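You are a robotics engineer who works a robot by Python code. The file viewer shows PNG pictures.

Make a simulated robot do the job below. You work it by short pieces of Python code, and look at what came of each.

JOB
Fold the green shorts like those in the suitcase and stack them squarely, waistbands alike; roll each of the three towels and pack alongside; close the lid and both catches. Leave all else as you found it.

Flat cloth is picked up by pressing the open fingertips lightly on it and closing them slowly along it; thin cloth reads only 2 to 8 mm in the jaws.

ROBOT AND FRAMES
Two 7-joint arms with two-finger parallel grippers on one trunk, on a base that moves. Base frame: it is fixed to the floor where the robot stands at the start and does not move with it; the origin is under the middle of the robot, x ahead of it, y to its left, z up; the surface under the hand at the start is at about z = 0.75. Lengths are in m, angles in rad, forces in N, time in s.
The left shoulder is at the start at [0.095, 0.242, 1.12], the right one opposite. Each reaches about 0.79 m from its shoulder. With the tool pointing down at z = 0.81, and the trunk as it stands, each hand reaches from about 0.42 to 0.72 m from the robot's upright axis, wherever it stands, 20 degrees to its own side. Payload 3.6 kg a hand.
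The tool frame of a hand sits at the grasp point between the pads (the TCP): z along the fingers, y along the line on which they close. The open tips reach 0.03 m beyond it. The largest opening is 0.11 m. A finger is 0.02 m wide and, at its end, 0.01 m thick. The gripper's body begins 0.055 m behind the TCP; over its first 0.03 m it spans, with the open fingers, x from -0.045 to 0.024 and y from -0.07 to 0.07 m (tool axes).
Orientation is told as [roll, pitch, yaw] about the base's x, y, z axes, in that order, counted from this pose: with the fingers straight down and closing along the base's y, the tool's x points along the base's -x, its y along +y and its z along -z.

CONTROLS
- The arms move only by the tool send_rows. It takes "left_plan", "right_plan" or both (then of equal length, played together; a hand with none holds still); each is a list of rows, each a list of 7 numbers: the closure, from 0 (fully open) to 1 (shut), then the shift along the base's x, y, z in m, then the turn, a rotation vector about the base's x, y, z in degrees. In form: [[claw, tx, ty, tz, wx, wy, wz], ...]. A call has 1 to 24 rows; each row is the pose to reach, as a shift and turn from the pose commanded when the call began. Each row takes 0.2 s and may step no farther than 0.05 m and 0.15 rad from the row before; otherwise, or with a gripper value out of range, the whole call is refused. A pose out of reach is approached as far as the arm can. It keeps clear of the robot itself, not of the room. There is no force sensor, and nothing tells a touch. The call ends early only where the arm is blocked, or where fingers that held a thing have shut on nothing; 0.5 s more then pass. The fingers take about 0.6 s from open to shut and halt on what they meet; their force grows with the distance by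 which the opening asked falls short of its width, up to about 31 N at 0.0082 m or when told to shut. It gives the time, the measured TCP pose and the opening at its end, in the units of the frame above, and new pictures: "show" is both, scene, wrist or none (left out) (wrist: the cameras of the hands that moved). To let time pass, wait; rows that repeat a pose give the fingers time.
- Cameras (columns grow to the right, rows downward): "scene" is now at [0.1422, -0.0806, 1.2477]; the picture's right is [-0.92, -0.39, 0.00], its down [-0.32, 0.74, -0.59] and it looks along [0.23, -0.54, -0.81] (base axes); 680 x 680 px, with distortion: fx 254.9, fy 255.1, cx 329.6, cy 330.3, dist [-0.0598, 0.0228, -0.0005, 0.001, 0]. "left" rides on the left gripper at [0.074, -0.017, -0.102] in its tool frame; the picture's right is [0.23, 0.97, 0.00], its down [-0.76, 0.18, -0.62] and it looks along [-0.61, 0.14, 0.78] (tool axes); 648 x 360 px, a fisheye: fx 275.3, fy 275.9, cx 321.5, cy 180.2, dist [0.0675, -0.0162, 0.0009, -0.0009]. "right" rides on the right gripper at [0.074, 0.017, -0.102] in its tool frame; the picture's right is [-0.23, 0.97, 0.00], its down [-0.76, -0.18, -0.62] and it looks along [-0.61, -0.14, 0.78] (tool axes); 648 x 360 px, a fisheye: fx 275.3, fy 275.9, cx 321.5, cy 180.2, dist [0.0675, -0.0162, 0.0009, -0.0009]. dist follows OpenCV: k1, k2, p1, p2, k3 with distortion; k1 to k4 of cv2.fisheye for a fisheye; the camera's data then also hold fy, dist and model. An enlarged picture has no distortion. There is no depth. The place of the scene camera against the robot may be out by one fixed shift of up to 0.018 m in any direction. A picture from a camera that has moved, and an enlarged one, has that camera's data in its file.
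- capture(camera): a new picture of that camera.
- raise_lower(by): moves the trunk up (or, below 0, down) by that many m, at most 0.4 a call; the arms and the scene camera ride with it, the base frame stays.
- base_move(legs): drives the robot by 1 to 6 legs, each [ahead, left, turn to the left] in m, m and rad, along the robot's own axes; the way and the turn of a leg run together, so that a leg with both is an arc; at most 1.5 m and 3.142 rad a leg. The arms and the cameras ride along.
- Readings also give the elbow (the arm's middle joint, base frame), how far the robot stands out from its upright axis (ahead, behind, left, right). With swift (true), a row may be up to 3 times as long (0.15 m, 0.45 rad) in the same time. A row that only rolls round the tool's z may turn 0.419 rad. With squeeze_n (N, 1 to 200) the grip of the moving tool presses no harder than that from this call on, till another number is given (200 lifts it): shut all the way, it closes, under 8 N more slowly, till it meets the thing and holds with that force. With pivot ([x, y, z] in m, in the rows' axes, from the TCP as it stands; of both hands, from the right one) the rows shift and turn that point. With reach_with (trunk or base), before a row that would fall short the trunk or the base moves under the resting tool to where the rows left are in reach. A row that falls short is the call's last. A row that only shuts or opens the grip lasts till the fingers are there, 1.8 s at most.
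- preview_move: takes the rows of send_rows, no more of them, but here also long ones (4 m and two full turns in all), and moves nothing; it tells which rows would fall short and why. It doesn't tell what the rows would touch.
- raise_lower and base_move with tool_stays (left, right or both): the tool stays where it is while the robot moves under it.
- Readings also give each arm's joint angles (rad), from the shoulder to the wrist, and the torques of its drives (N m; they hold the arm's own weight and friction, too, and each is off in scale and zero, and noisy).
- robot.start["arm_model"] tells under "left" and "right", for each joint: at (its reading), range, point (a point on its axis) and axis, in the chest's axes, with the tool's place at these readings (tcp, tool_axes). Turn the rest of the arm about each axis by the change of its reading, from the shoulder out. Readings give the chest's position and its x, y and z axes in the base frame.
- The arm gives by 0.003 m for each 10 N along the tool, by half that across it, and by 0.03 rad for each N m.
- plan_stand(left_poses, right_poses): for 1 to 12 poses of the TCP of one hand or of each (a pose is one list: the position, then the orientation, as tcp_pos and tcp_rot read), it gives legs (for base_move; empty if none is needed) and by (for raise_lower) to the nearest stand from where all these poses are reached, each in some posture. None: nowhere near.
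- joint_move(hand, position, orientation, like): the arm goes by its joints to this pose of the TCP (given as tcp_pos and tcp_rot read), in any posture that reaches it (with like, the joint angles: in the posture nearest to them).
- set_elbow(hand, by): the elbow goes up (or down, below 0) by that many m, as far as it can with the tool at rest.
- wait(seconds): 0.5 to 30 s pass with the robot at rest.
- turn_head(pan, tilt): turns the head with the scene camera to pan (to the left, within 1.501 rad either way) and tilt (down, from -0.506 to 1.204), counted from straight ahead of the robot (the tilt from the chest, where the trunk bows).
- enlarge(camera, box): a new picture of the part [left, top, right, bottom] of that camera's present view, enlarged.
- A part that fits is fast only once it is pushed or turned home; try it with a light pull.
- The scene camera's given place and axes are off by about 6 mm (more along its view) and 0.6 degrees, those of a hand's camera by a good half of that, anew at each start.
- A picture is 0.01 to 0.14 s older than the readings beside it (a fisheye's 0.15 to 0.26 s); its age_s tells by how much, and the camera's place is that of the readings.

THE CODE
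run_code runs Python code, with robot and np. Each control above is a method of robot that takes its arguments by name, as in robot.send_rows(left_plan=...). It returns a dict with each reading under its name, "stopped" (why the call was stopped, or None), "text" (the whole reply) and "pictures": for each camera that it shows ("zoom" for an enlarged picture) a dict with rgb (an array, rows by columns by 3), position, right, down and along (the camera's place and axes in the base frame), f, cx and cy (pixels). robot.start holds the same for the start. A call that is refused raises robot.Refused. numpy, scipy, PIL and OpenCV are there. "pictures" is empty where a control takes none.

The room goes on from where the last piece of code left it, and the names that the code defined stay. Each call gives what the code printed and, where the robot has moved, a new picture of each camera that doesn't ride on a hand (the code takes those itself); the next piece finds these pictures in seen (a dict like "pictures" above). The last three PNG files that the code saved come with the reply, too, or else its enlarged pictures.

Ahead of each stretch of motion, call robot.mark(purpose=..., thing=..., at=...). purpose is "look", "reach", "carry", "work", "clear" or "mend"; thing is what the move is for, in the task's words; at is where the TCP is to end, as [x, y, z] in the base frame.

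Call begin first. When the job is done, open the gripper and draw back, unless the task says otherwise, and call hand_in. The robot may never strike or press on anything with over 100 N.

Request:
begin()

```text
The code runs in /workdir/runs/start0.
t: 0.0
left_tcp_pos: [0.348, -0.0511, 0.9915]
left_tcp_rot: [0.005, -0.002, 0.009]
left_opening: 0.11
left_joint angles: [2.084, 0.063, -1.625, 1.923, -1.831, 1.735, -1.833]
left_joint torques: [13.09, 0.94, 6.86, -3.3, 0.0, -0.17, -0.02]
left_elbow: [0.3942, 0.2321, 1.2122]
right_tcp_pos: [0.3674, -0.4453, 0.9121]
right_tcp_rot: [-0.003, 0.007, -0.003]
right_opening: 0.11
right_joint angles: [0.878, 1.677, -0.784, 2.136, 2.11, -1.726, 1.028]
right_joint torques: [4.87, 9.65, 6.28, 0.62, -0.02, -0.08, -0.02]
right_elbow: [0.1031, -0.5539, 1.143]
trunk travel left (down, up): [-0.237, 0.526]
robot x, y, heading: [0.0022, 0.0018, 0.002]
stands out: [0.46, 0.28, 0.3, 0.62]
chest position: [0.076, -0.0003, 1.1244]
chest axes: [[0.9778, 0.0001, -0.2097], [0.0, 1.0, 0.0002], [0.2097, -0.0002, 0.9778]]
head pan, tilt: [-1.166, 0.939]
at 0 s; pictures: scene
```

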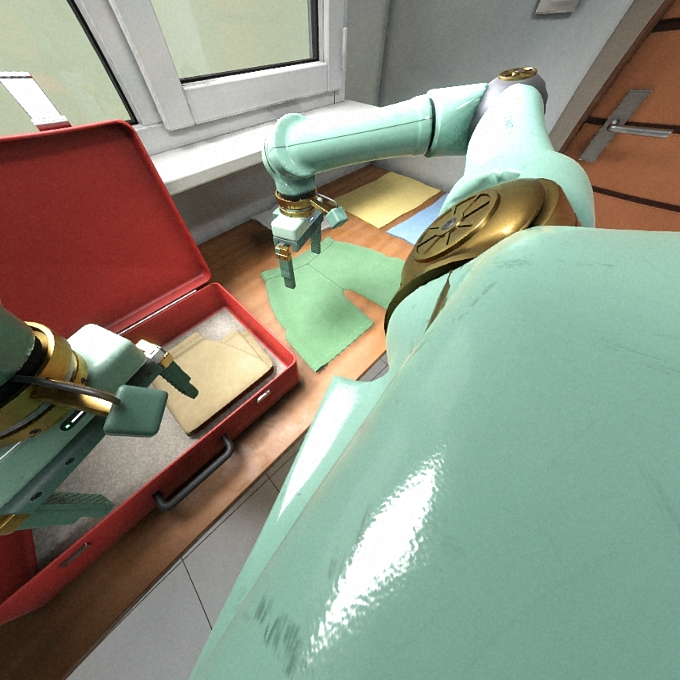

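```python
import numpy as np, cv2
from PIL import Image
print(robot.start.keys())
print(robot.start['arm_model'])
def save(p,name,scale=1):
    im=Image.fromarray(p['rgb'])
    if scale!=1: im=im.resize((int(im.width*scale),int(im.height*scale)),Image.LANCZOS)
    im.save(name)
r=robot.capture(camera='left'); print(r['text']); L0=r['pictures']['left']
r=robot.capture(camera='right'); R0=r['pictures']['right']
r=robot.capture(camera='scene'); S0=r['pictures']['scene']
print({k:v for k,v in S0.items() if k!='rgb'})
print({k:v for k,v in R0.items() if k!='rgb'})
save(L0,'l.png',2);save(R0,'r.png',2);save(S0,'s.png',2)
```

```text
dict_keys(['stopped', 'text', 't', 'left_tcp_pos', 'left_tcp_rot', 'left_opening', 'left_joint angles', 'left_joint torques', 'left_elbow', 'right_tcp_pos', 'right_tcp_rot', 'right_opening', 'right_joint angles', 'right_joint torques', 'right_elbow', 'trunk travel left (down, up)', 'robot x, y, heading', 'stands out', 'chest position', 'chest axes', 'head pan, tilt', 'pictures', 'arm_model'])
{'left': {'at': [2.08445, 0.06248, -1.62403, 1.92265, -1.83137, 1.73538, -1.83225], 'range': [[-1.15192, 2.96706], [-0.40143, 2.56563], [-2.56563, 2.56563], [0.03491, 2.51327], [-2.86234, 2.86234], [-2.86234, 2.86234], [-3.00197, 3.00197]], 'point': [[0.0194, 0.1739, 0.0001], [0.0194, 0.242, 0.0001], [0.1007, 0.2478, 0.0461], [0.2929, 0.2324, 0.1528], [0.2968, 0.1359, 0.1491], [0.2529, -0.0516, 0.1132], [0.2646, -0.0513, 0.0594]], 'axis': [[-0.0001, -1.0, 0.0002], [-0.4918, 0.0002, 0.8707], [-0.869, -0.0624, -0.4908], [0.4882, 0.0529, -0.8711], [0.2241, 0.9571, 0.1837], [0.7089, 0.2285, 0.6672], [-0.2126, -0.0047, 0.9771]], 'slides': [False, False, False, False, False, False, False], 'tcp': [0.2933, -0.0507, -0.0725], 'tool_axes': [[-0.9771, -0.0083, -0.2126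], [-0.0092, 1.0, 0.0028], [0.2126, 0.0047, -0.9771]]}, 'right': {'at': [0.87755, 1.67744, -0.78383, 2.13698, 2.10923, -1.72596, 1.02765], 'range': [[-1.15192, 2.96706], [-0.40143, 2.56563], [-2.56563, 2.56563], [0.03491, 2.51327], [-2.86234, 2.86234], [-2.86234, 2.86234], [-3.00197, 3.00197]], 'point': [[0.0194, -0.1734, 0.0002], [0.0194, -0.2414, 0.0002], [0.0117, -0.3345, 0.0066], [0.0227, -0.5539, 0.0243], [0.1175, -0.5362, 0.0317], [0.2901, -0.4442, 0.0404], [0.3014, -0.4444, -0.0134]], 'axis': [[-0.0001, -1.0, 0.0002], [-0.6387, -0.0001, -0.7695], [-0.082, -0.9943, 0.0682], [-0.0909, 0.0756, 0.993], [0.8816, 0.4699, 0.0449], [0.8257, -0.4523, -0.3372], [0.204, -0.0036, -0.979]], 'slides': [False, False, False, False, False, False, False], 'tcp': [0.3289, -0.4448, -0.1456], 'tool_axes': [[-0.979, 0.004, -0.204], [0.0046, 1.0, -0.0027], [0.204, -0.0036, -0.979]]}}
taken
{'position': array([ 0.1422, -0.0806,  1.2477]), 'right': array([-9.188e-01, -3.947e-01,  4.000e-04]), 'down': array([-0.3188,  0.7416, -0.5902]), 'along': array([ 0.2327, -0.5424, -0.8073]), 'f': 254.9, 'cx': 329.6, 'cy': 330.3, 'fy': 255.1, 'dist': array([-0.0598,  0.0228, -0.0005,  0.001 ,  0.    ]), 'model': 'radial', 'age_s': 0.109}
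{'position': array([ 0.2933, -0.4277,  1.015 ]), 'right': array([ 0.2305,  0.973 , -0.0046]), 'down': array([ 0.7655, -0.1784,  0.6183]), 'along': array([ 0.6008, -0.146 , -0.786 ]), 'f': 275.3, 'cx': 321.5, 'cy': 180.2, 'fy': 275.9, 'dist': array([ 0.0675, -0.0162,  0.0009, -0.0009]), 'model': 'fisheye', 'age_s': 0.207}
at 0 s; pictures: l.png, r.png, s.png
```

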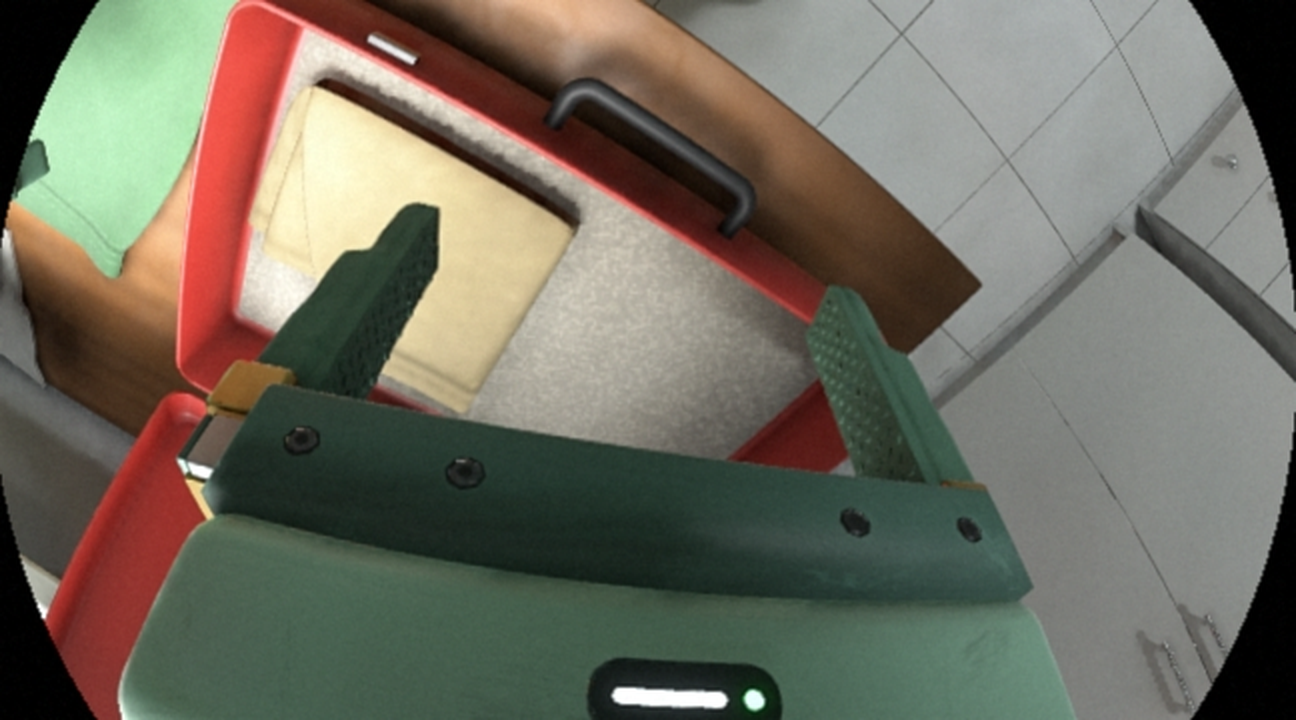

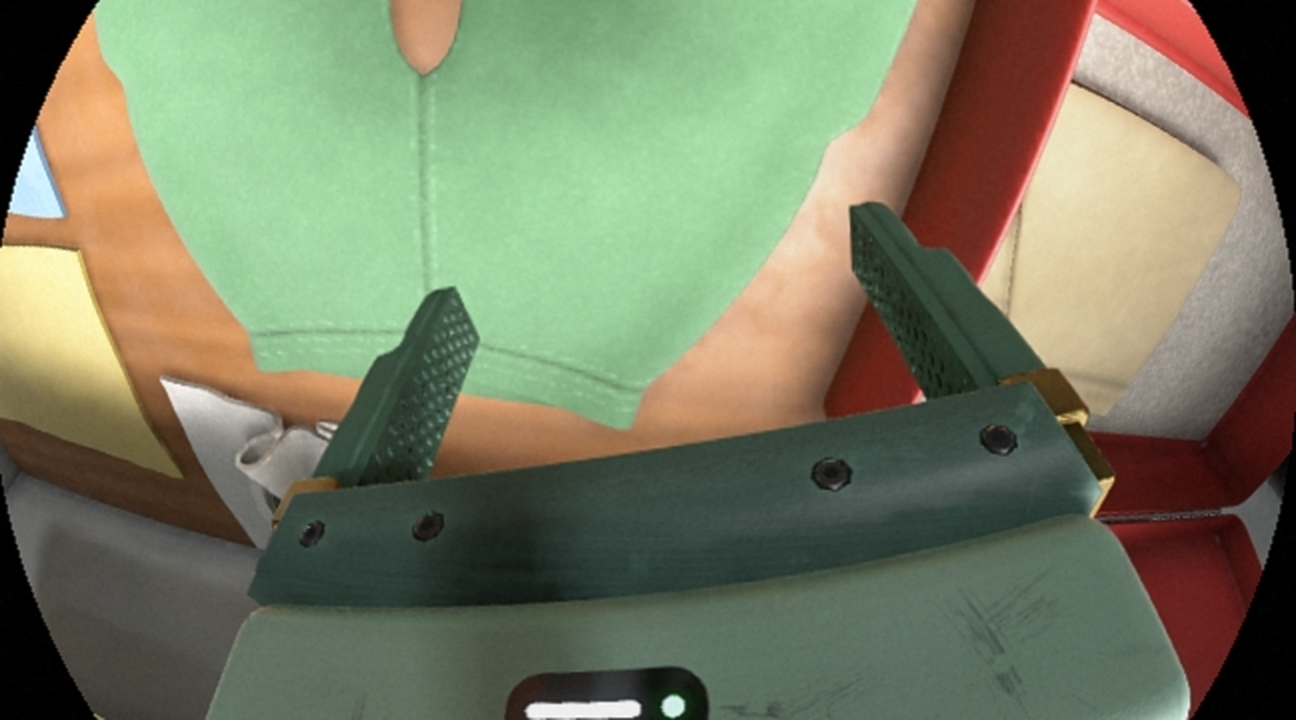

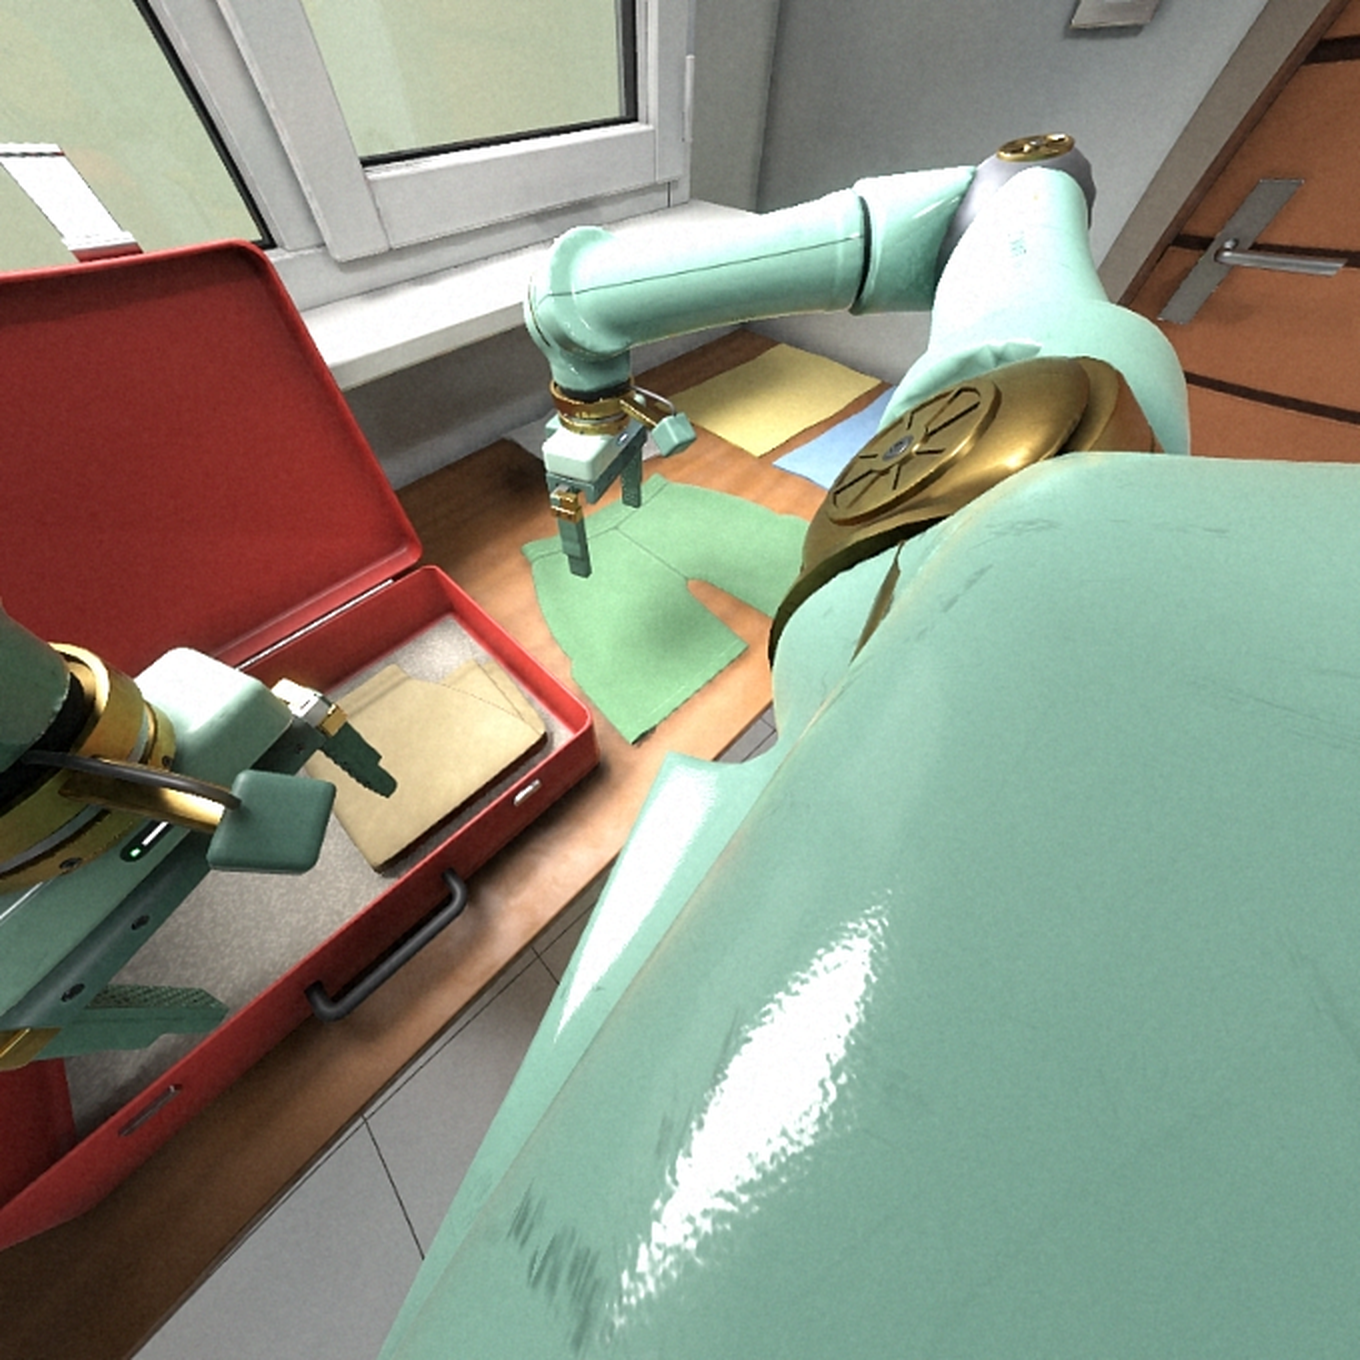

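```python
lib = r'''
import numpy as np, cv2
from PIL import Image, ImageDraw
from scipy.spatial.transform import Rotation as Rot
def camR(p): 
    M=np.array([p['right'],p['down'],p['along']],float)
    u,s,vt=np.linalg.svd(M); return u@vt
def proj(p,P):
    P=np.asarray(P,float); sh=P.shape[:-1]; P=P.reshape(-1,3)
    c=(P-np.asarray(p['position']))@camR(p).T
    fx=p['f']; fy=p.get('fy',fx) or fx
    model=p.get('model'); d=p.get('dist')
    if model=='fisheye':
        r=np.hypot(c[:,0],c[:,1]); th=np.arctan2(r,c[:,2])
        thd=th*(1+d[0]*th**2+d[1]*th**4+d[2]*th**6+d[3]*th**8)
        s=thd/np.maximum(r,1e-9); x=c[:,0]*s; y=c[:,1]*s
        bad=th>1.45
    else:
        z=np.maximum(c[:,2],1e-6); x=c[:,0]/z; y=c[:,1]/z; bad=c[:,2]<1e-3
        if d is not None and model=='radial':
            r2=x*x+y*y; bad|=r2>4.5
            k=1+d[0]*r2+d[1]*r2**2+d[4]*r2**3
            x,y=x*k+2*d[2]*x*y+d[3]*(r2+2*x*x), y*k+d[2]*(r2+2*y*y)+2*d[3]*x*y
    uv=np.stack([fx*x+p['cx'],fy*y+p['cy']],1); uv[bad]=-1e4
    return uv.reshape(sh+(2,))
def ray(p,u,v):
    fx=p['f']; fy=p.get('fy',fx) or fx
    model=p.get('model'); d=p.get('dist')
    x=(u-p['cx'])/fx; y=(v-p['cy'])/fy
    if model=='fisheye':
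        thd=np.hypot(x,y); th=thd
        for i in range(30):
            th=thd/(1+d[0]*th**2+d[1]*th**4+d[2]*th**6+d[3]*th**8)
        s=np.sin(th)/max(thd,1e-9); c=np.array([x*s,y*s,np.cos(th)])
    else:
        if d is not None and model=='radial':
            x0,y0=x,y
            for i in range(50):
                r2=x*x+y*y; k=1+d[0]*r2+d[1]*r2**2+d[4]*r2**3
                x=(x0-2*d[2]*x*y-d[3]*(r2+2*x*x))/k; y=(y0-d[2]*(r2+2*y*y)-2*d[3]*x*y)/k
        c=np.array([x,y,1.0]); c/=np.linalg.norm(c)
    return camR(p).T@c
def hit(p,u,v,z):
    d=ray(p,u,v); o=np.asarray(p['position']); t=(z-o[2])/d[2]; return o+t*d
def tri(obs):
    A=np.zeros((3,3)); b=np.zeros(3)
    for p,u,v in obs:
        d=ray(p,u,v); M=np.eye(3)-np.outer(d,d); A+=M; b+=M@np.asarray(p['position'])
    X=np.linalg.solve(A,b)
    res=[np.linalg.norm(np.cross(X-np.asarray(p['position']),ray(p,u,v))) for p,u,v in obs]
    return X,np.round(res,4)
def ortho(p,z,xr,yr,res=0.001,grid=0.05,name=None,marks=(),lab=True):
    # picture: up = +x, left = +y
    xs=np.arange(xr[1],xr[0],-res); ys=np.arange(yr[1],yr[0],-res)
    X,Y=np.meshgrid(xs,ys,indexing='ij'); P=np.stack([X,Y,np.full_like(X,z)],-1)
    uv=proj(p,P).astype(np.float32)
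    img=cv2.remap(p['rgb'],uv[...,0],uv[...,1],cv2.INTER_CUBIC)
    raw=img.copy()
    if grid:
        ov=img.copy()
        for gx in np.arange(np.ceil(xr[0]/grid)*grid,xr[1],grid):
            r=int(round((xr[1]-gx)/res)); cv2.line(ov,(0,r),(img.shape[1],r),(0,0,255),1)
        for gy in np.arange(np.ceil(yr[0]/grid)*grid,yr[1],grid):
            c=int(round((yr[1]-gy)/res)); cv2.line(ov,(c,0),(c,img.shape[0]),(0,0,255),1)
        img=cv2.addWeighted(ov,0.3,img,0.7,0)
        for gx in np.arange(np.ceil(xr[0]/grid)*grid,xr[1],grid):
            r=int(round((xr[1]-gx)/res)); cv2.putText(img,'%.2f'%gx,(2,r-2),0,0.45,(255,255,0),1,cv2.LINE_AA)
        for gy in np.arange(np.ceil(yr[0]/grid)*grid,yr[1],grid):
            c=int(round((yr[1]-gy)/res)); cv2.putText(img,'%.2f'%gy,(c+2,12),0,0.4,(255,255,0),1,cv2.LINE_AA)
    for m in marks:
        cv2.drawMarker(img,(int(round((yr[1]-m[1])/res)),int(round((xr[1]-m[0])/res))),(255,0,255),cv2.MARKER_CROSS,12,1)
    if name: Image.fromarray(img).save(name)
    return raw
def save(p,name,scale=1,pts=()):
    im=Image.fromarray(p['rgb'])
    if scale!=1: im=im.resize((int(im.width*scale),int(im.height*scale)),Image.LANCZOS)
    if len(pts):
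        d=ImageDraw.Draw(im)
        for q in proj(p,np.array(pts)):
            u,v=(q+0.5)*scale-0.5
            d.line([u-6,v,u+6,v],fill=(255,0,255)); d.line([u,v-6,u,v+6],fill=(255,0,255))
    im.save(name)
'''
open('lib.py','w').write(lib); exec(lib)
ortho(S0,0.75,(0.0,0.9),(-1.3,0.4),res=0.00125,grid=0.1,name='o1.png')
ortho(R0,0.75,(0.1,0.8),(-1.1,0.0),res=0.001,name='o2.png')
ortho(L0,0.76,(0.1,0.8),(-0.6,0.4),res=0.001,name='o3.png')
```

```text
at 0 s; pictures: o1.png, o2.png, o3.png
```

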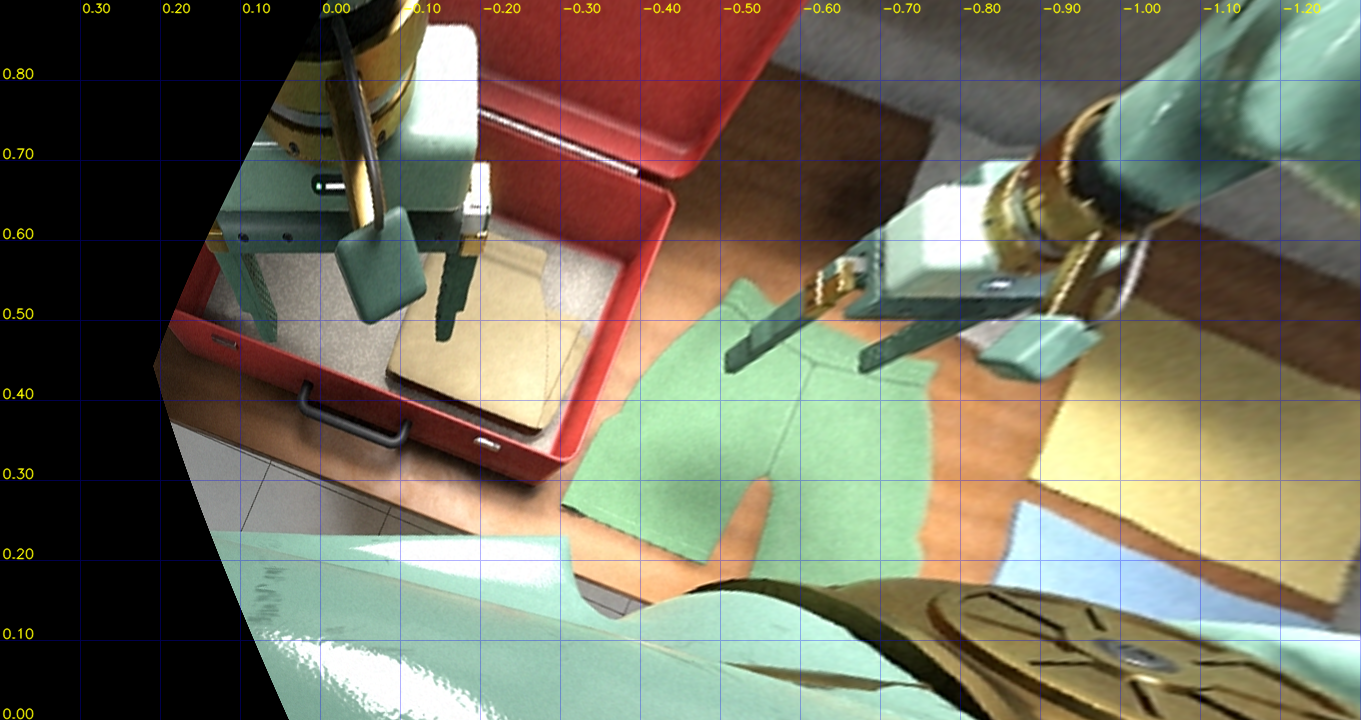

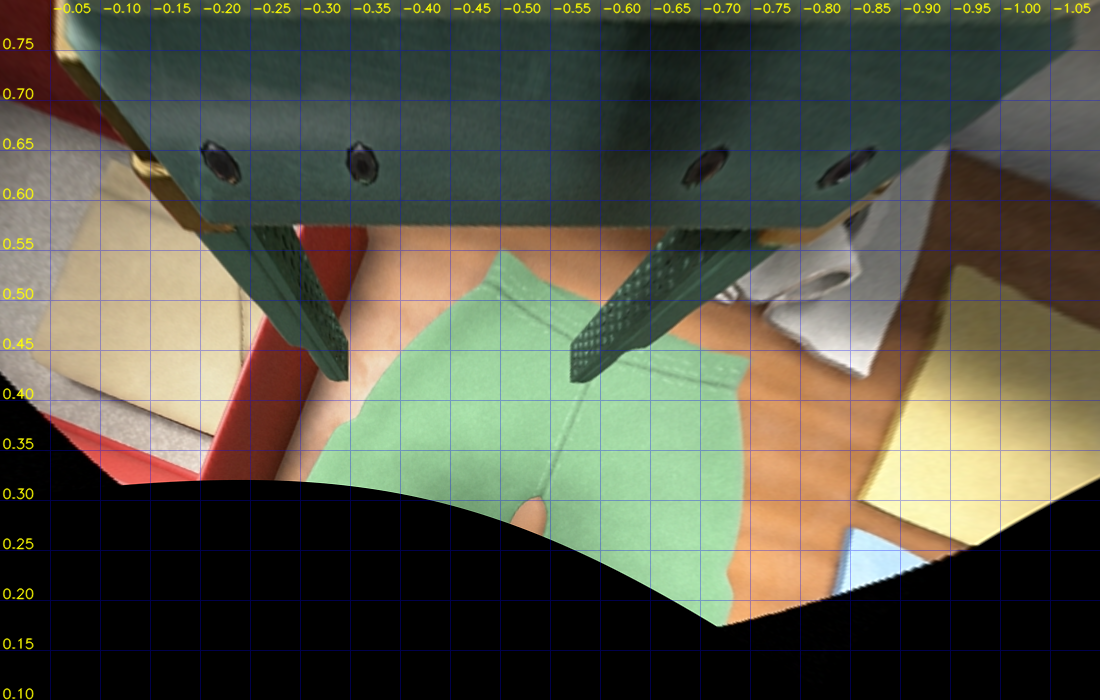

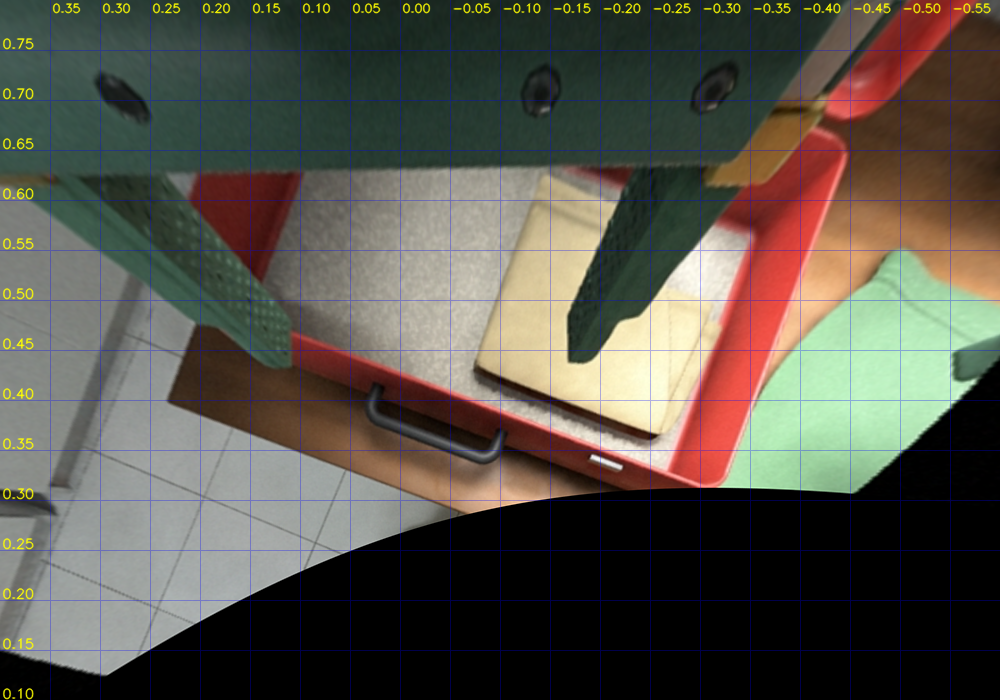

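```python
r=robot.enlarge(camera='scene',box=[140,300,300,460]); Z1=r['pictures']['zoom']; print(Z1['rgb'].shape,{k:v for k,v in Z1.items() if k!='rgb'})
r=robot.enlarge(camera='left',box=[100,20,320,230]); Z2=r['pictures']['zoom']
r=robot.enlarge(camera='right',box=[0,100,200,300]); Z3=r['pictures']['zoom']
save(Z1,'a.png');save(Z2,'b.png');save(Z3,'c.png')
```

```text
(680, 680, 3) {'position': array([ 0.1422, -0.0806,  1.2477]), 'right': array([-9.188e-01, -3.947e-01,  4.000e-04]), 'down': array([-0.3188,  0.7416, -0.5902]), 'along': array([ 0.2327, -0.5424, -0.8073]), 'f': 1035.1, 'cx': 800.4, 'cy': 129.6, 'age_s': 0.109}
at 0 s; pictures: a.png, b.png, c.png
```

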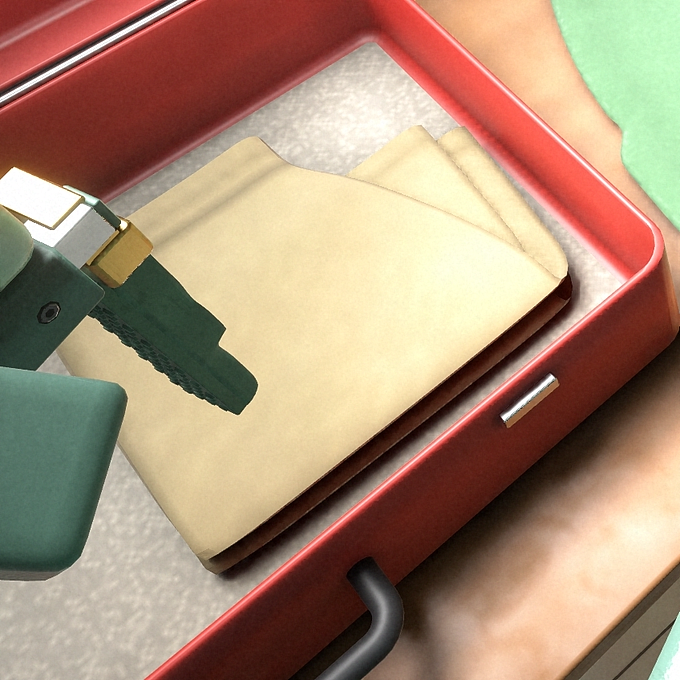

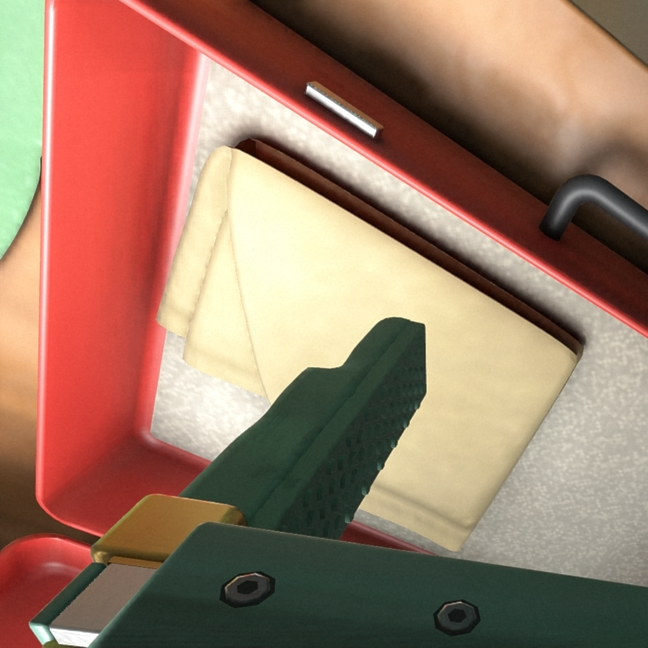

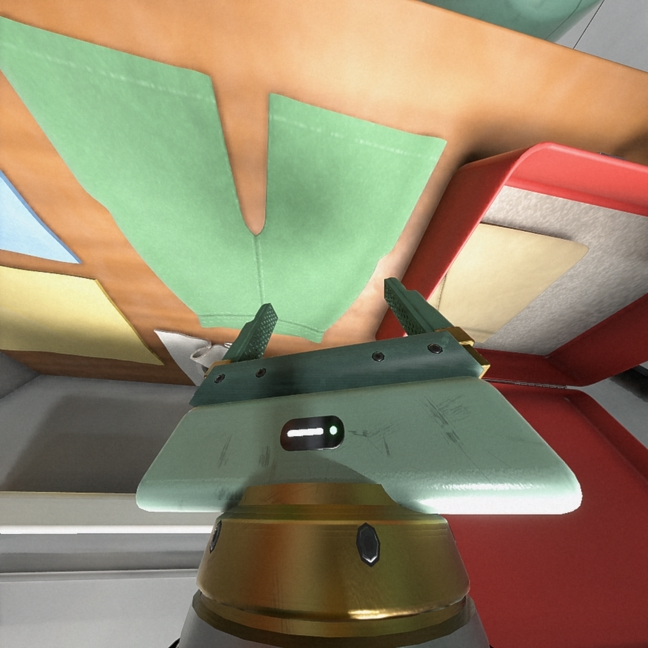

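```python
r=robot.enlarge(camera='scene',box=[230,130,460,300]); Z4=r['pictures']['zoom']
r=robot.enlarge(camera='right',box=[70,170,180,280]); Z5=r['pictures']['zoom']
r=robot.enlarge(camera='scene',box=[0,55,90,145]); Z6=r['pictures']['zoom']
save(Z4,'a.png',1.5);save(Z5,'b.png',1.5);save(Z6,'c.png')
```

```text
at 0 s; pictures: a.png, b.png, c.png
```

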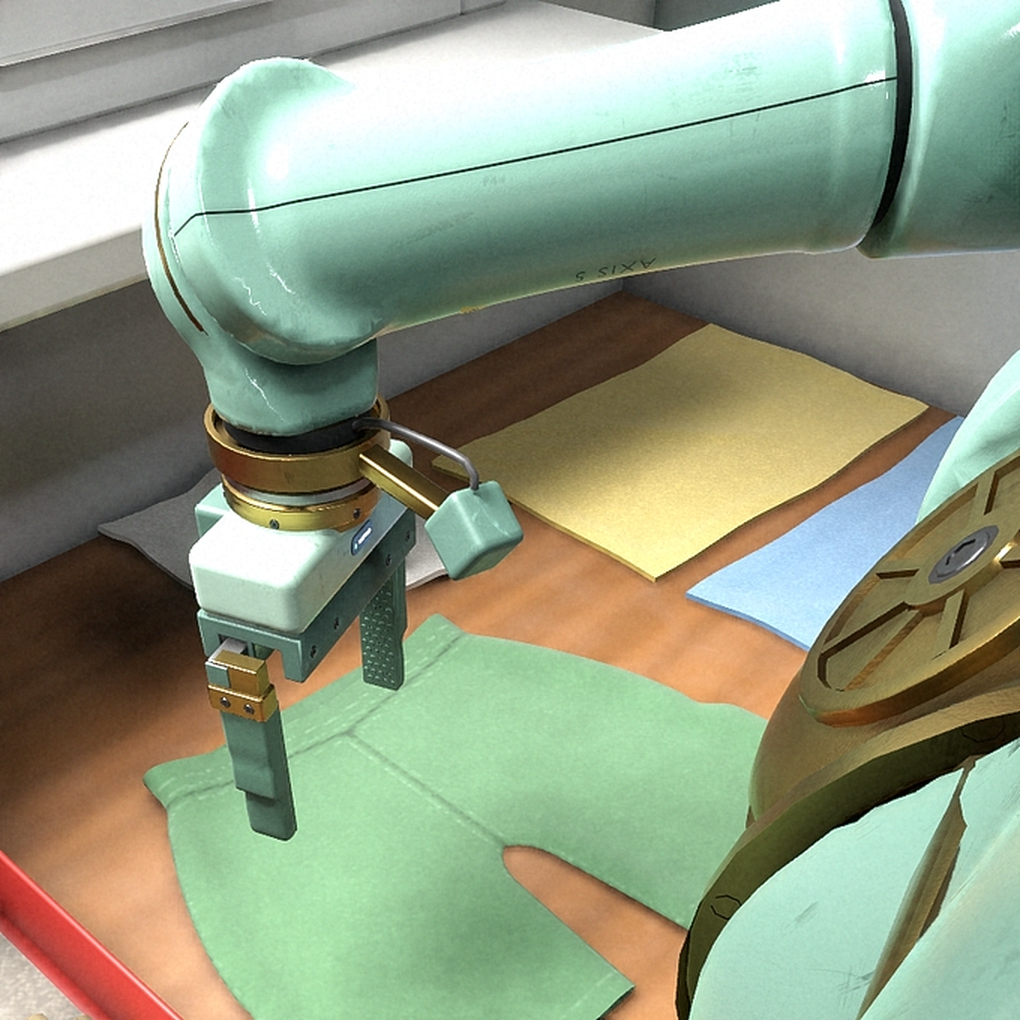

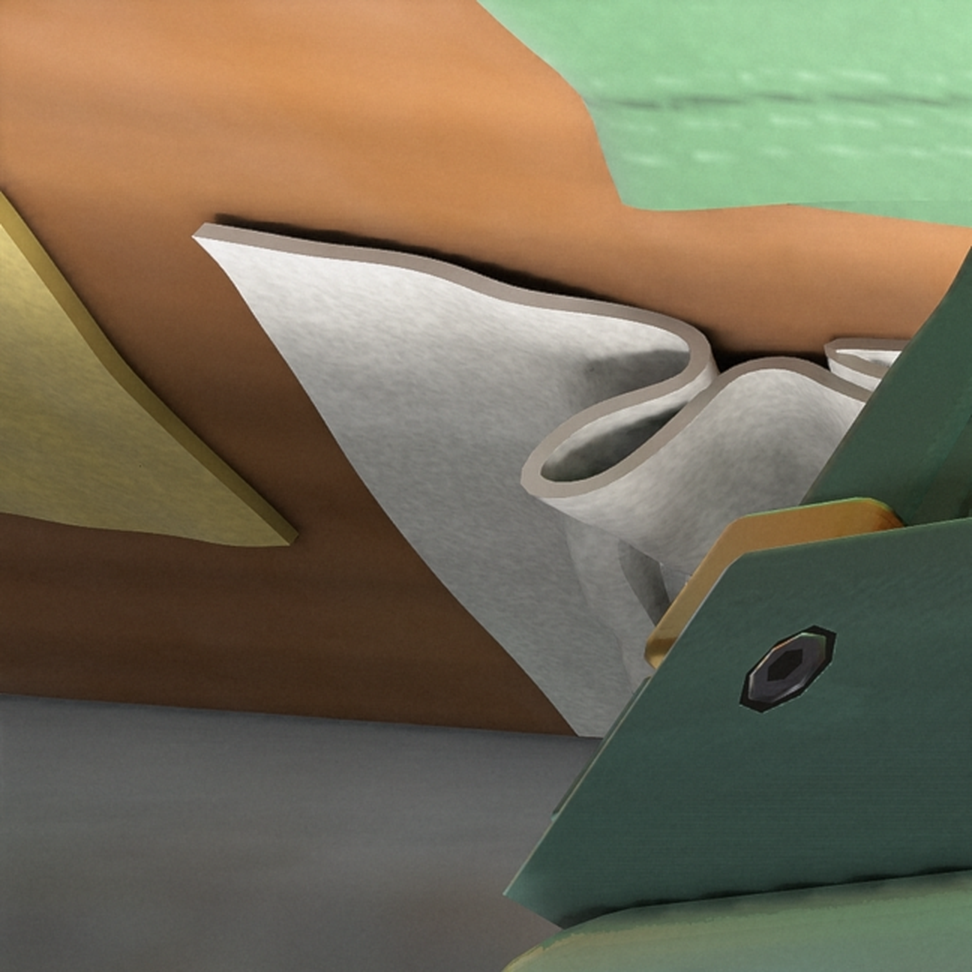

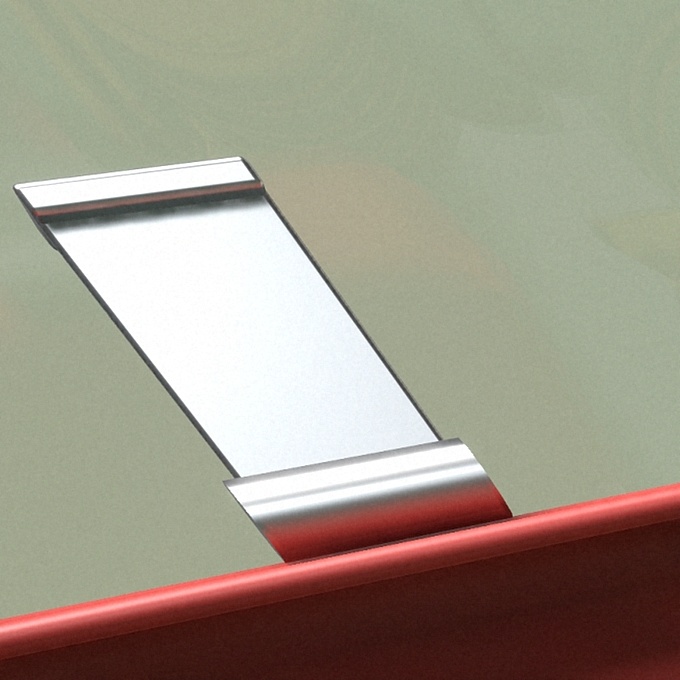

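```python
r=robot.enlarge(camera='right',box=[0,100,200,300]); Z3=r['pictures']['zoom']
print({k:v for k,v in Z3.items() if k!='rgb'})
print({k:v for k,v in Z2.items() if k!='rgb'})
s=1/1.5
print('crotch',tri([(Z4,506*s,850*s),(R0,212,37.5)]))
print('yellow nl',tri([(Z4,655*s,578*s),(Z3,98,279)]))
print('blue fl',tri([(Z4,686*s,596*s),(Z3,80,262)]))
print('green inner hem',tri([(Z4,635*s,988*s),(Z3,271,93)]))
print('green waist L',tri([(Z4,143*s,780*s),(R0,314,214)]))
print('green waist R',tri([(Z4,440*s,614*s),(R0,129,185)]))
print('beige fold L top',tri([(Z1,197,556),(Z2,580,352)]))
print('beige fold L bottom',tri([(Z1,215,575),(Z2,583,340)]))
print('beige fold R',tri([(Z1,566,277),(Z2,234,148)]))
print('beige hem1',tri([(Z1,417,125),(Z2,183,361)]))
print('beige hem2',tri([(Z1,462,126),(Z2,157,323)]))
print('floor corner FR',tri([(Z1,373,40),(Z2,150,437)]))
print('keeper a',tri([(Z1,555,377),(Z2,309,86)]))
print('keeper b',tri([(Z1,503,420),(Z2,379,130)]))
print('rim near R',tri([(Z1,660,250),(L0,120,2)]))
print('waist L beige', tri([(Z2,458,551),(R0,552,208)]))
```

```text
{'position': array([ 0.2933, -0.4277,  1.015 ]), 'right': array([ 0.2305,  0.973 , -0.0046]), 'down': array([ 0.7655, -0.1784,  0.6183]), 'along': array([ 0.6008, -0.146 , -0.786 ]), 'f': 151.1, 'cx': 323.8, 'cy': 323.8, 'age_s': 0.207}
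{'position': array([ 0.2741, -0.0692,  1.0931]), 'right': array([-0.236 ,  0.9717,  0.0047]), 'down': array([0.7589, 0.1813, 0.6255]), 'along': array([ 0.6069,  0.1512, -0.7803]), 'f': 577.6, 'cx': 650.9, 'cy': 494.1, 'age_s': 0.185}
crotch (array([ 0.29958352, -0.53430005,  0.76644161]), array([0.0048, 0.0048]))
yellow nl (array([ 0.30171709, -0.87910378,  0.74345577]), array([0.0078, 0.0078]))
blue fl (array([ 0.27125847, -0.86194309,  0.74845253]), array([0.0051, 0.0051]))
green inner hem (array([ 0.19469142, -0.46172472,  0.76549739]), array([0.0055, 0.0055]))
green waist L (array([ 0.52558469, -0.49331697,  0.77689104]), array([0.0009, 0.0009]))
green waist R (array([ 0.37007474, -0.60123907,  0.87228284]), array([0.0027, 0.0027]))
beige fold L top (array([ 0.42347863, -0.07851076,  0.78306796]), array([0.0051, 0.0051]))
beige fold L bottom (array([ 0.4341832 , -0.07702235,  0.74305577]), array([0.0036, 0.0036]))
beige fold R (array([ 0.38399347, -0.29305502,  0.70083213]), array([0.0009, 0.0009]))
beige hem1 (array([ 0.53114319, -0.35024574,  0.70645998]), array([0.0022, 0.0022]))
beige hem2 (array([ 0.50734043, -0.36397443,  0.70137916]), array([0.0024, 0.0024]))
floor corner FR (array([ 0.63211752, -0.41765989,  0.67518073]), array([0.0044, 0.0044]))
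keeper a (array([ 0.33074295, -0.21697393,  0.76776214]), array([0.0012, 0.0012]))
keeper b (array([ 0.3416272 , -0.18758756,  0.76773856]), array([0.0023, 0.0023]))
rim near R (array([ 0.31112268, -0.29258293,  0.78909869]), array([0.0015, 0.0015]))
waist L beige (array([ 0.61226624, -0.13833459,  0.77288396]), array([0., 0.]))
at 0 s; pictures: 011_zoom.png
```

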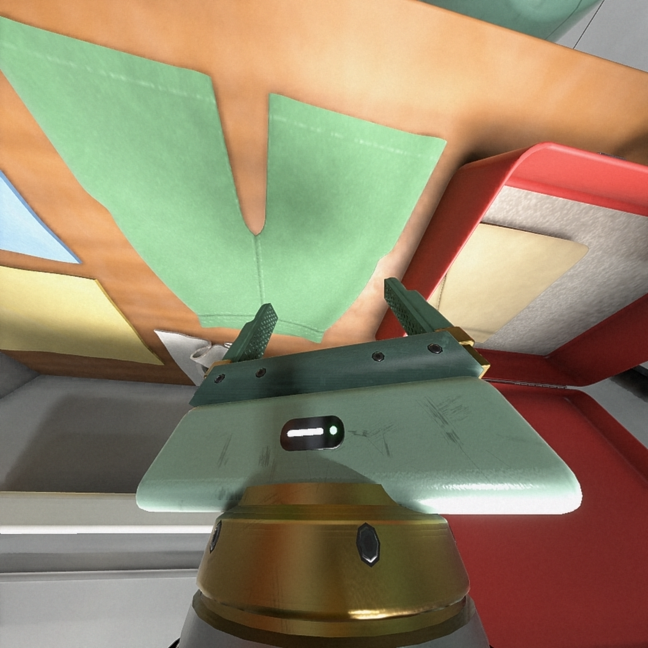

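```python
a=hit(L0,980/2,285/2,0.75); b=hit(L0,650/2,2/2,0.75); c=hit(Z3,647,72,0.75); d=hit(Z3,410,0,0.75)
print(a,b,c,d)
e=hit(S0,135/2,1355/2,0.75); f=hit(S0,770/2,710/2,0.75); print(e,f)
for p,q in((a,b),(c,d),(e,f),(a,d)):
    w=p-q; print(np.degrees(np.arctan2(w[1],w[0]))-90)
TH=np.radians(-20.8)
def T(P):
    P=np.asarray(P,float); c,s=np.cos(TH),np.sin(TH); Q=P.copy(); Q[...,0]=c*P[...,0]+s*P[...,1]; Q[...,1]=-s*P[...,0]+c*P[...,1]; return Q
def B(Q):
    Q=np.asarray(Q,float); c,s=np.cos(TH),np.sin(TH); P=Q.copy(); P[...,0]=c*Q[...,0]-s*Q[...,1]; P[...,1]=s*Q[...,0]+c*Q[...,1]; return P
np.set_printoptions(precision=4,suppress=True)
print(T(np.array([a,b,c,d,e,f])))
s=1/1.5
print('far right corner',T(hit(Z4,625*s,292*s,0.75)),T(hit(Z3,40,375,0.75)))
print('right edge',T(hit(Z4,960*s,412*s,0.75)))
# lines along v : solve u,z from two cameras
def lineuz(obs):
    A=[];bb=[]
    for p,u,v in obs:
        d=T(ray(p,u,v)); o=T(p['position']); n=np.array([d[2],-d[0]]); n/=np.linalg.norm(n); A.append(n); bb.append(n@o[[0,2]])
    return np.linalg.lstsq(np.array(A),np.array(bb),rcond=None)[0]
print('sill lower front',lineuz([(Z4,0,330*s),(Z3,50,492)]))
print('sill upper front',lineuz([(Z4,0,275*s),(Z3,50,530)]))
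print('back edge',lineuz([(Z4,0,580*s),(Z3,100,380)]))
```

```text
[0.40326411 0.2415031  0.75      ] [ 0.28670514 -0.06037869  0.75      ] [ 0.26691742 -0.10369825  0.75      ] [ 0.17944033 -0.32846891  0.75      ]
[0.37195515 0.18610867 0.75      ] [ 0.14304309 -0.40090744  0.75      ]
-21.11197307749029
-21.265178345788286
-21.303731528275165
-21.43956758176462
[[ 0.2912  0.369   0.75  ]
 [ 0.2895  0.0454  0.75  ]
 [ 0.2863 -0.0022  0.75  ]
 [ 0.2844 -0.2433  0.75  ]
 [ 0.2816  0.3061  0.75  ]
 [ 0.2761 -0.324   0.75  ]]
far right corner [ 0.9578 -1.1369  0.75  ] [ 0.9495 -1.1123  0.75  ]
right edge [ 0.5573 -1.1419  0.75  ]
sill lower front [0.7688 0.9971]
sill upper front [0.7529 1.0263]
back edge [1.0363 0.7091]
at 0 s; pictures: none, as the robot has not moved
```

```python
import time
lib2=r'''
TH=np.radians(-21.3)
def T(P):
    P=np.asarray(P,float); c,s=np.cos(TH),np.sin(TH); Q=P.copy(); Q[...,0]=c*P[...,0]+s*P[...,1]; Q[...,1]=-s*P[...,0]+c*P[...,1]; return Q
def B(Q):
    Q=np.asarray(Q,float); c,s=np.cos(TH),np.sin(TH); P=Q.copy(); P[...,0]=c*Q[...,0]-s*Q[...,1]; P[...,1]=s*Q[...,0]+c*Q[...,1]; return P
def Tp(p):
    q=dict(p)
    for k in ('position','right','down','along'): q[k]=T(p[k])
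    return q
R0m=np.diag([-1.,1.,-1.])
def rpy2R(r): return Rot.from_euler('xyz',r).as_matrix()@R0m
def R2rpy(R): return Rot.from_matrix(R@R0m.T).as_euler('xyz')
def Rz(a): return Rot.from_euler('z',a).as_matrix()
AM=robot.start['arm_model']
def fk(h,q):
    m=AM[h]; R=np.eye(3); t=np.zeros(3); pts=[]; axs=[]
    for i in range(7):
        a=np.array(m['axis'][i]); a/=np.linalg.norm(a); p=np.array(m['point'][i])
        pts.append(R@p+t); axs.append(R@a)
        Ri=Rot.from_rotvec(a*(q[i]-m['at'][i])).as_matrix()
        t=R@(p-Ri@p)+t; R=R@Ri
    return R@np.array(m['tcp'])+t, R@np.array(m['tool_axes']).T, np.array(pts), np.array(axs)
'''
open('lib2.py','w').write(lib2); exec(lib2)
st=robot.start
C=np.array(st['chest axes']).T; cp=np.array(st['chest position'])
for h in('left','right'):
    p,R,pts,ax=fk(h,st[h+'_joint angles']); print(C@p+cp,R2rpy(C@R)); print((C@pts.T).T+cp)
ortho(Tp(S0),0.75,(0.2,1.05),(-1.2,0.45),res=0.00125,grid=0.1,name='o1.png')
ortho(Tp(Z3),0.75,(0.2,1.05),(-1.2,0.45),res=0.00125,grid=0.1,name='o2.png')
```

```text
[ 0.3476 -0.0507  0.9916] [ 0.0055 -0.0022  0.0079]
[[ 0.095   0.1736  1.1205]
 [ 0.095   0.2417  1.1205]
 [ 0.1841  0.2475  1.1484]
 [ 0.3945  0.2323  1.2123]
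 [ 0.3976  0.1358  1.2077]
 [ 0.3472 -0.0517  1.1817]
 [ 0.3473 -0.0514  1.1266]]
[ 0.3672 -0.4451  0.913 ] [-0.0025  0.0058 -0.0051]
[[ 0.095  -0.1737  1.1205]
 [ 0.095  -0.2417  1.1205]
 [ 0.0888 -0.3348  1.1283]
 [ 0.1034 -0.5542  1.1432]
 [ 0.1976 -0.5366  1.1306]
 [ 0.3683 -0.4447  1.103 ]
 [ 0.3681 -0.4448  1.048 ]]
at 0 s; pictures: o1.png, o2.png
```

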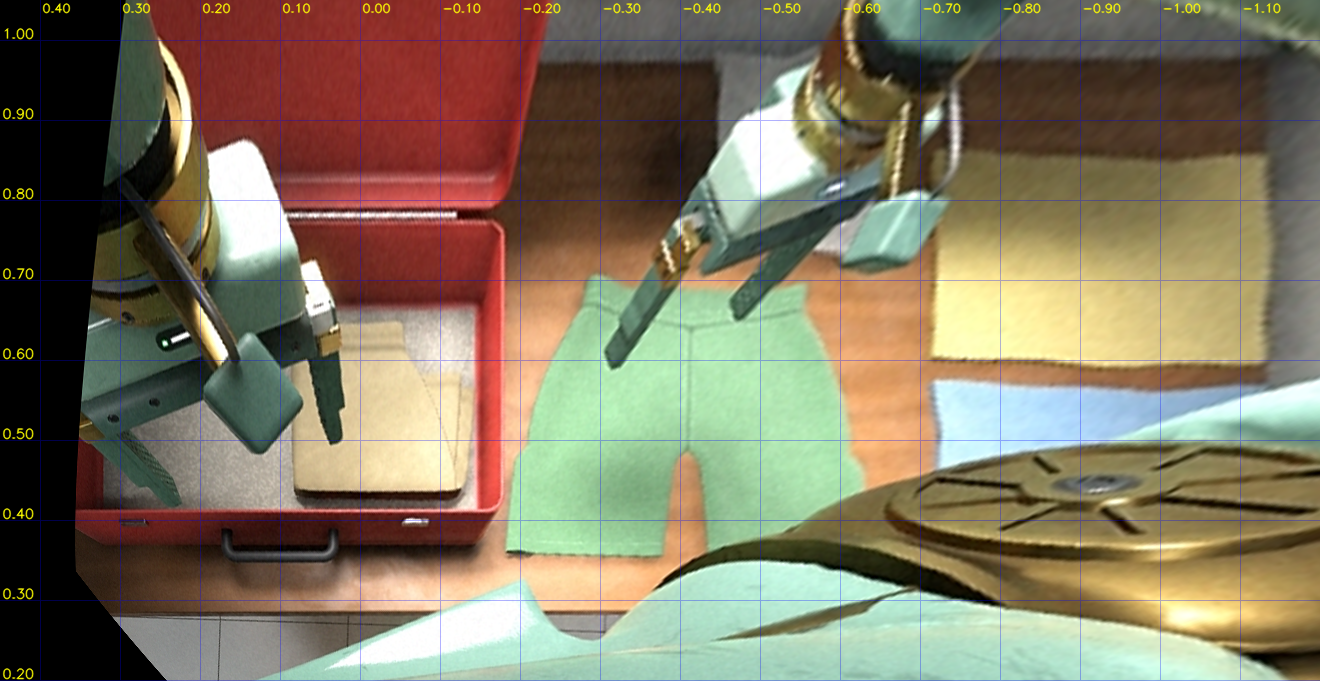

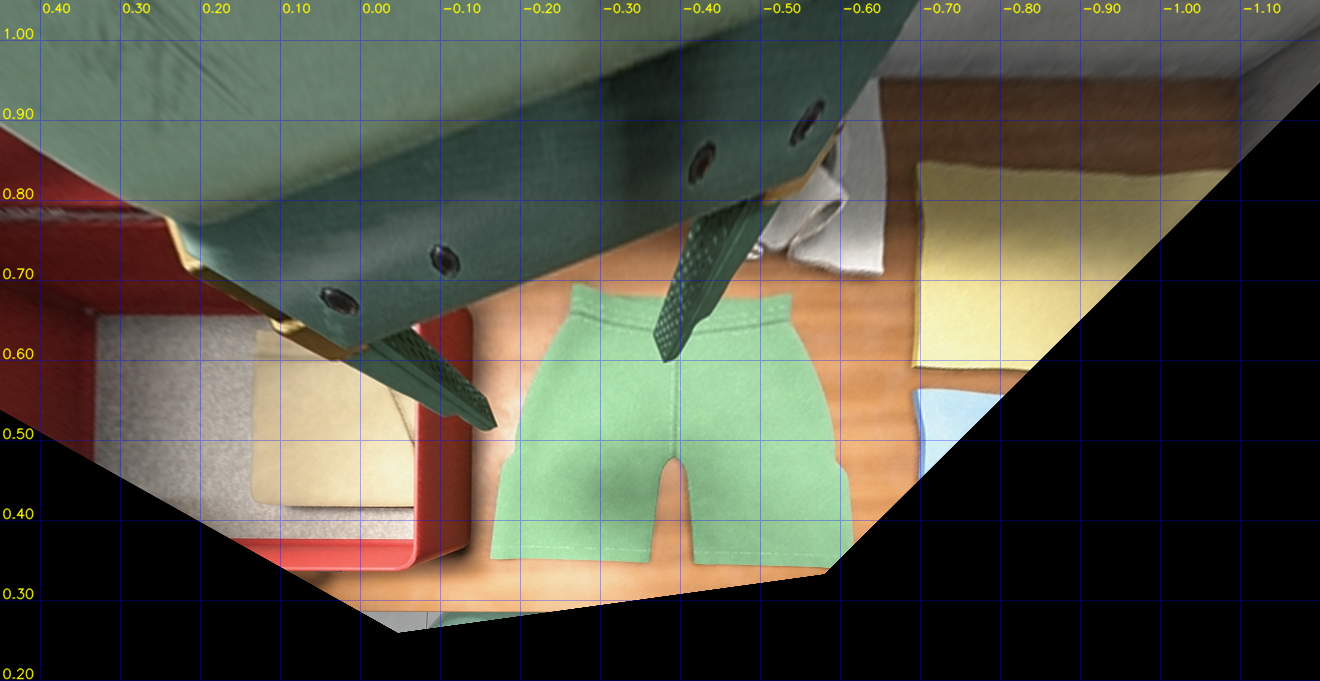

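```python
r=robot.enlarge(camera='left',box=[0,0,648,360]); Z7=r['pictures']['zoom']; print({k:v for k,v in Z7.items() if k!='rgb'},Z7['rgb'].shape)
r=robot.enlarge(camera='left',box=[300,0,500,60]); Z8=r['pictures']['zoom']; print({k:v for k,v in Z8.items() if k!='rgb'},Z8['rgb'].shape)
r=robot.enlarge(camera='scene',box=[0,350,340,680]); Z9=r['pictures']['zoom']
save(Z7,'a.png',1.5);save(Z8,'b.png',1.5);save(Z9,'c.png',1.5)
```

```text
{'position': array([ 0.2741, -0.0692,  1.0931]), 'right': array([-0.236 ,  0.9717,  0.0047]), 'down': array([0.7589, 0.1813, 0.6255]), 'along': array([ 0.6069,  0.1512, -0.7803]), 'f': 151.1, 'cx': 323.8, 'cy': 323.8, 'age_s': 0.185} (648, 648, 3)
{'position': array([ 0.2741, -0.0692,  1.0931]), 'right': array([-0.236 ,  0.9717,  0.0047]), 'down': array([0.7589, 0.1813, 0.6255]), 'along': array([ 0.6069,  0.1512, -0.7803]), 'f': 685.5, 'cx': 60.8, 'cy': 777.2, 'age_s': 0.185} (648, 648, 3)
at 0 s; pictures: a.png, b.png, c.png
```

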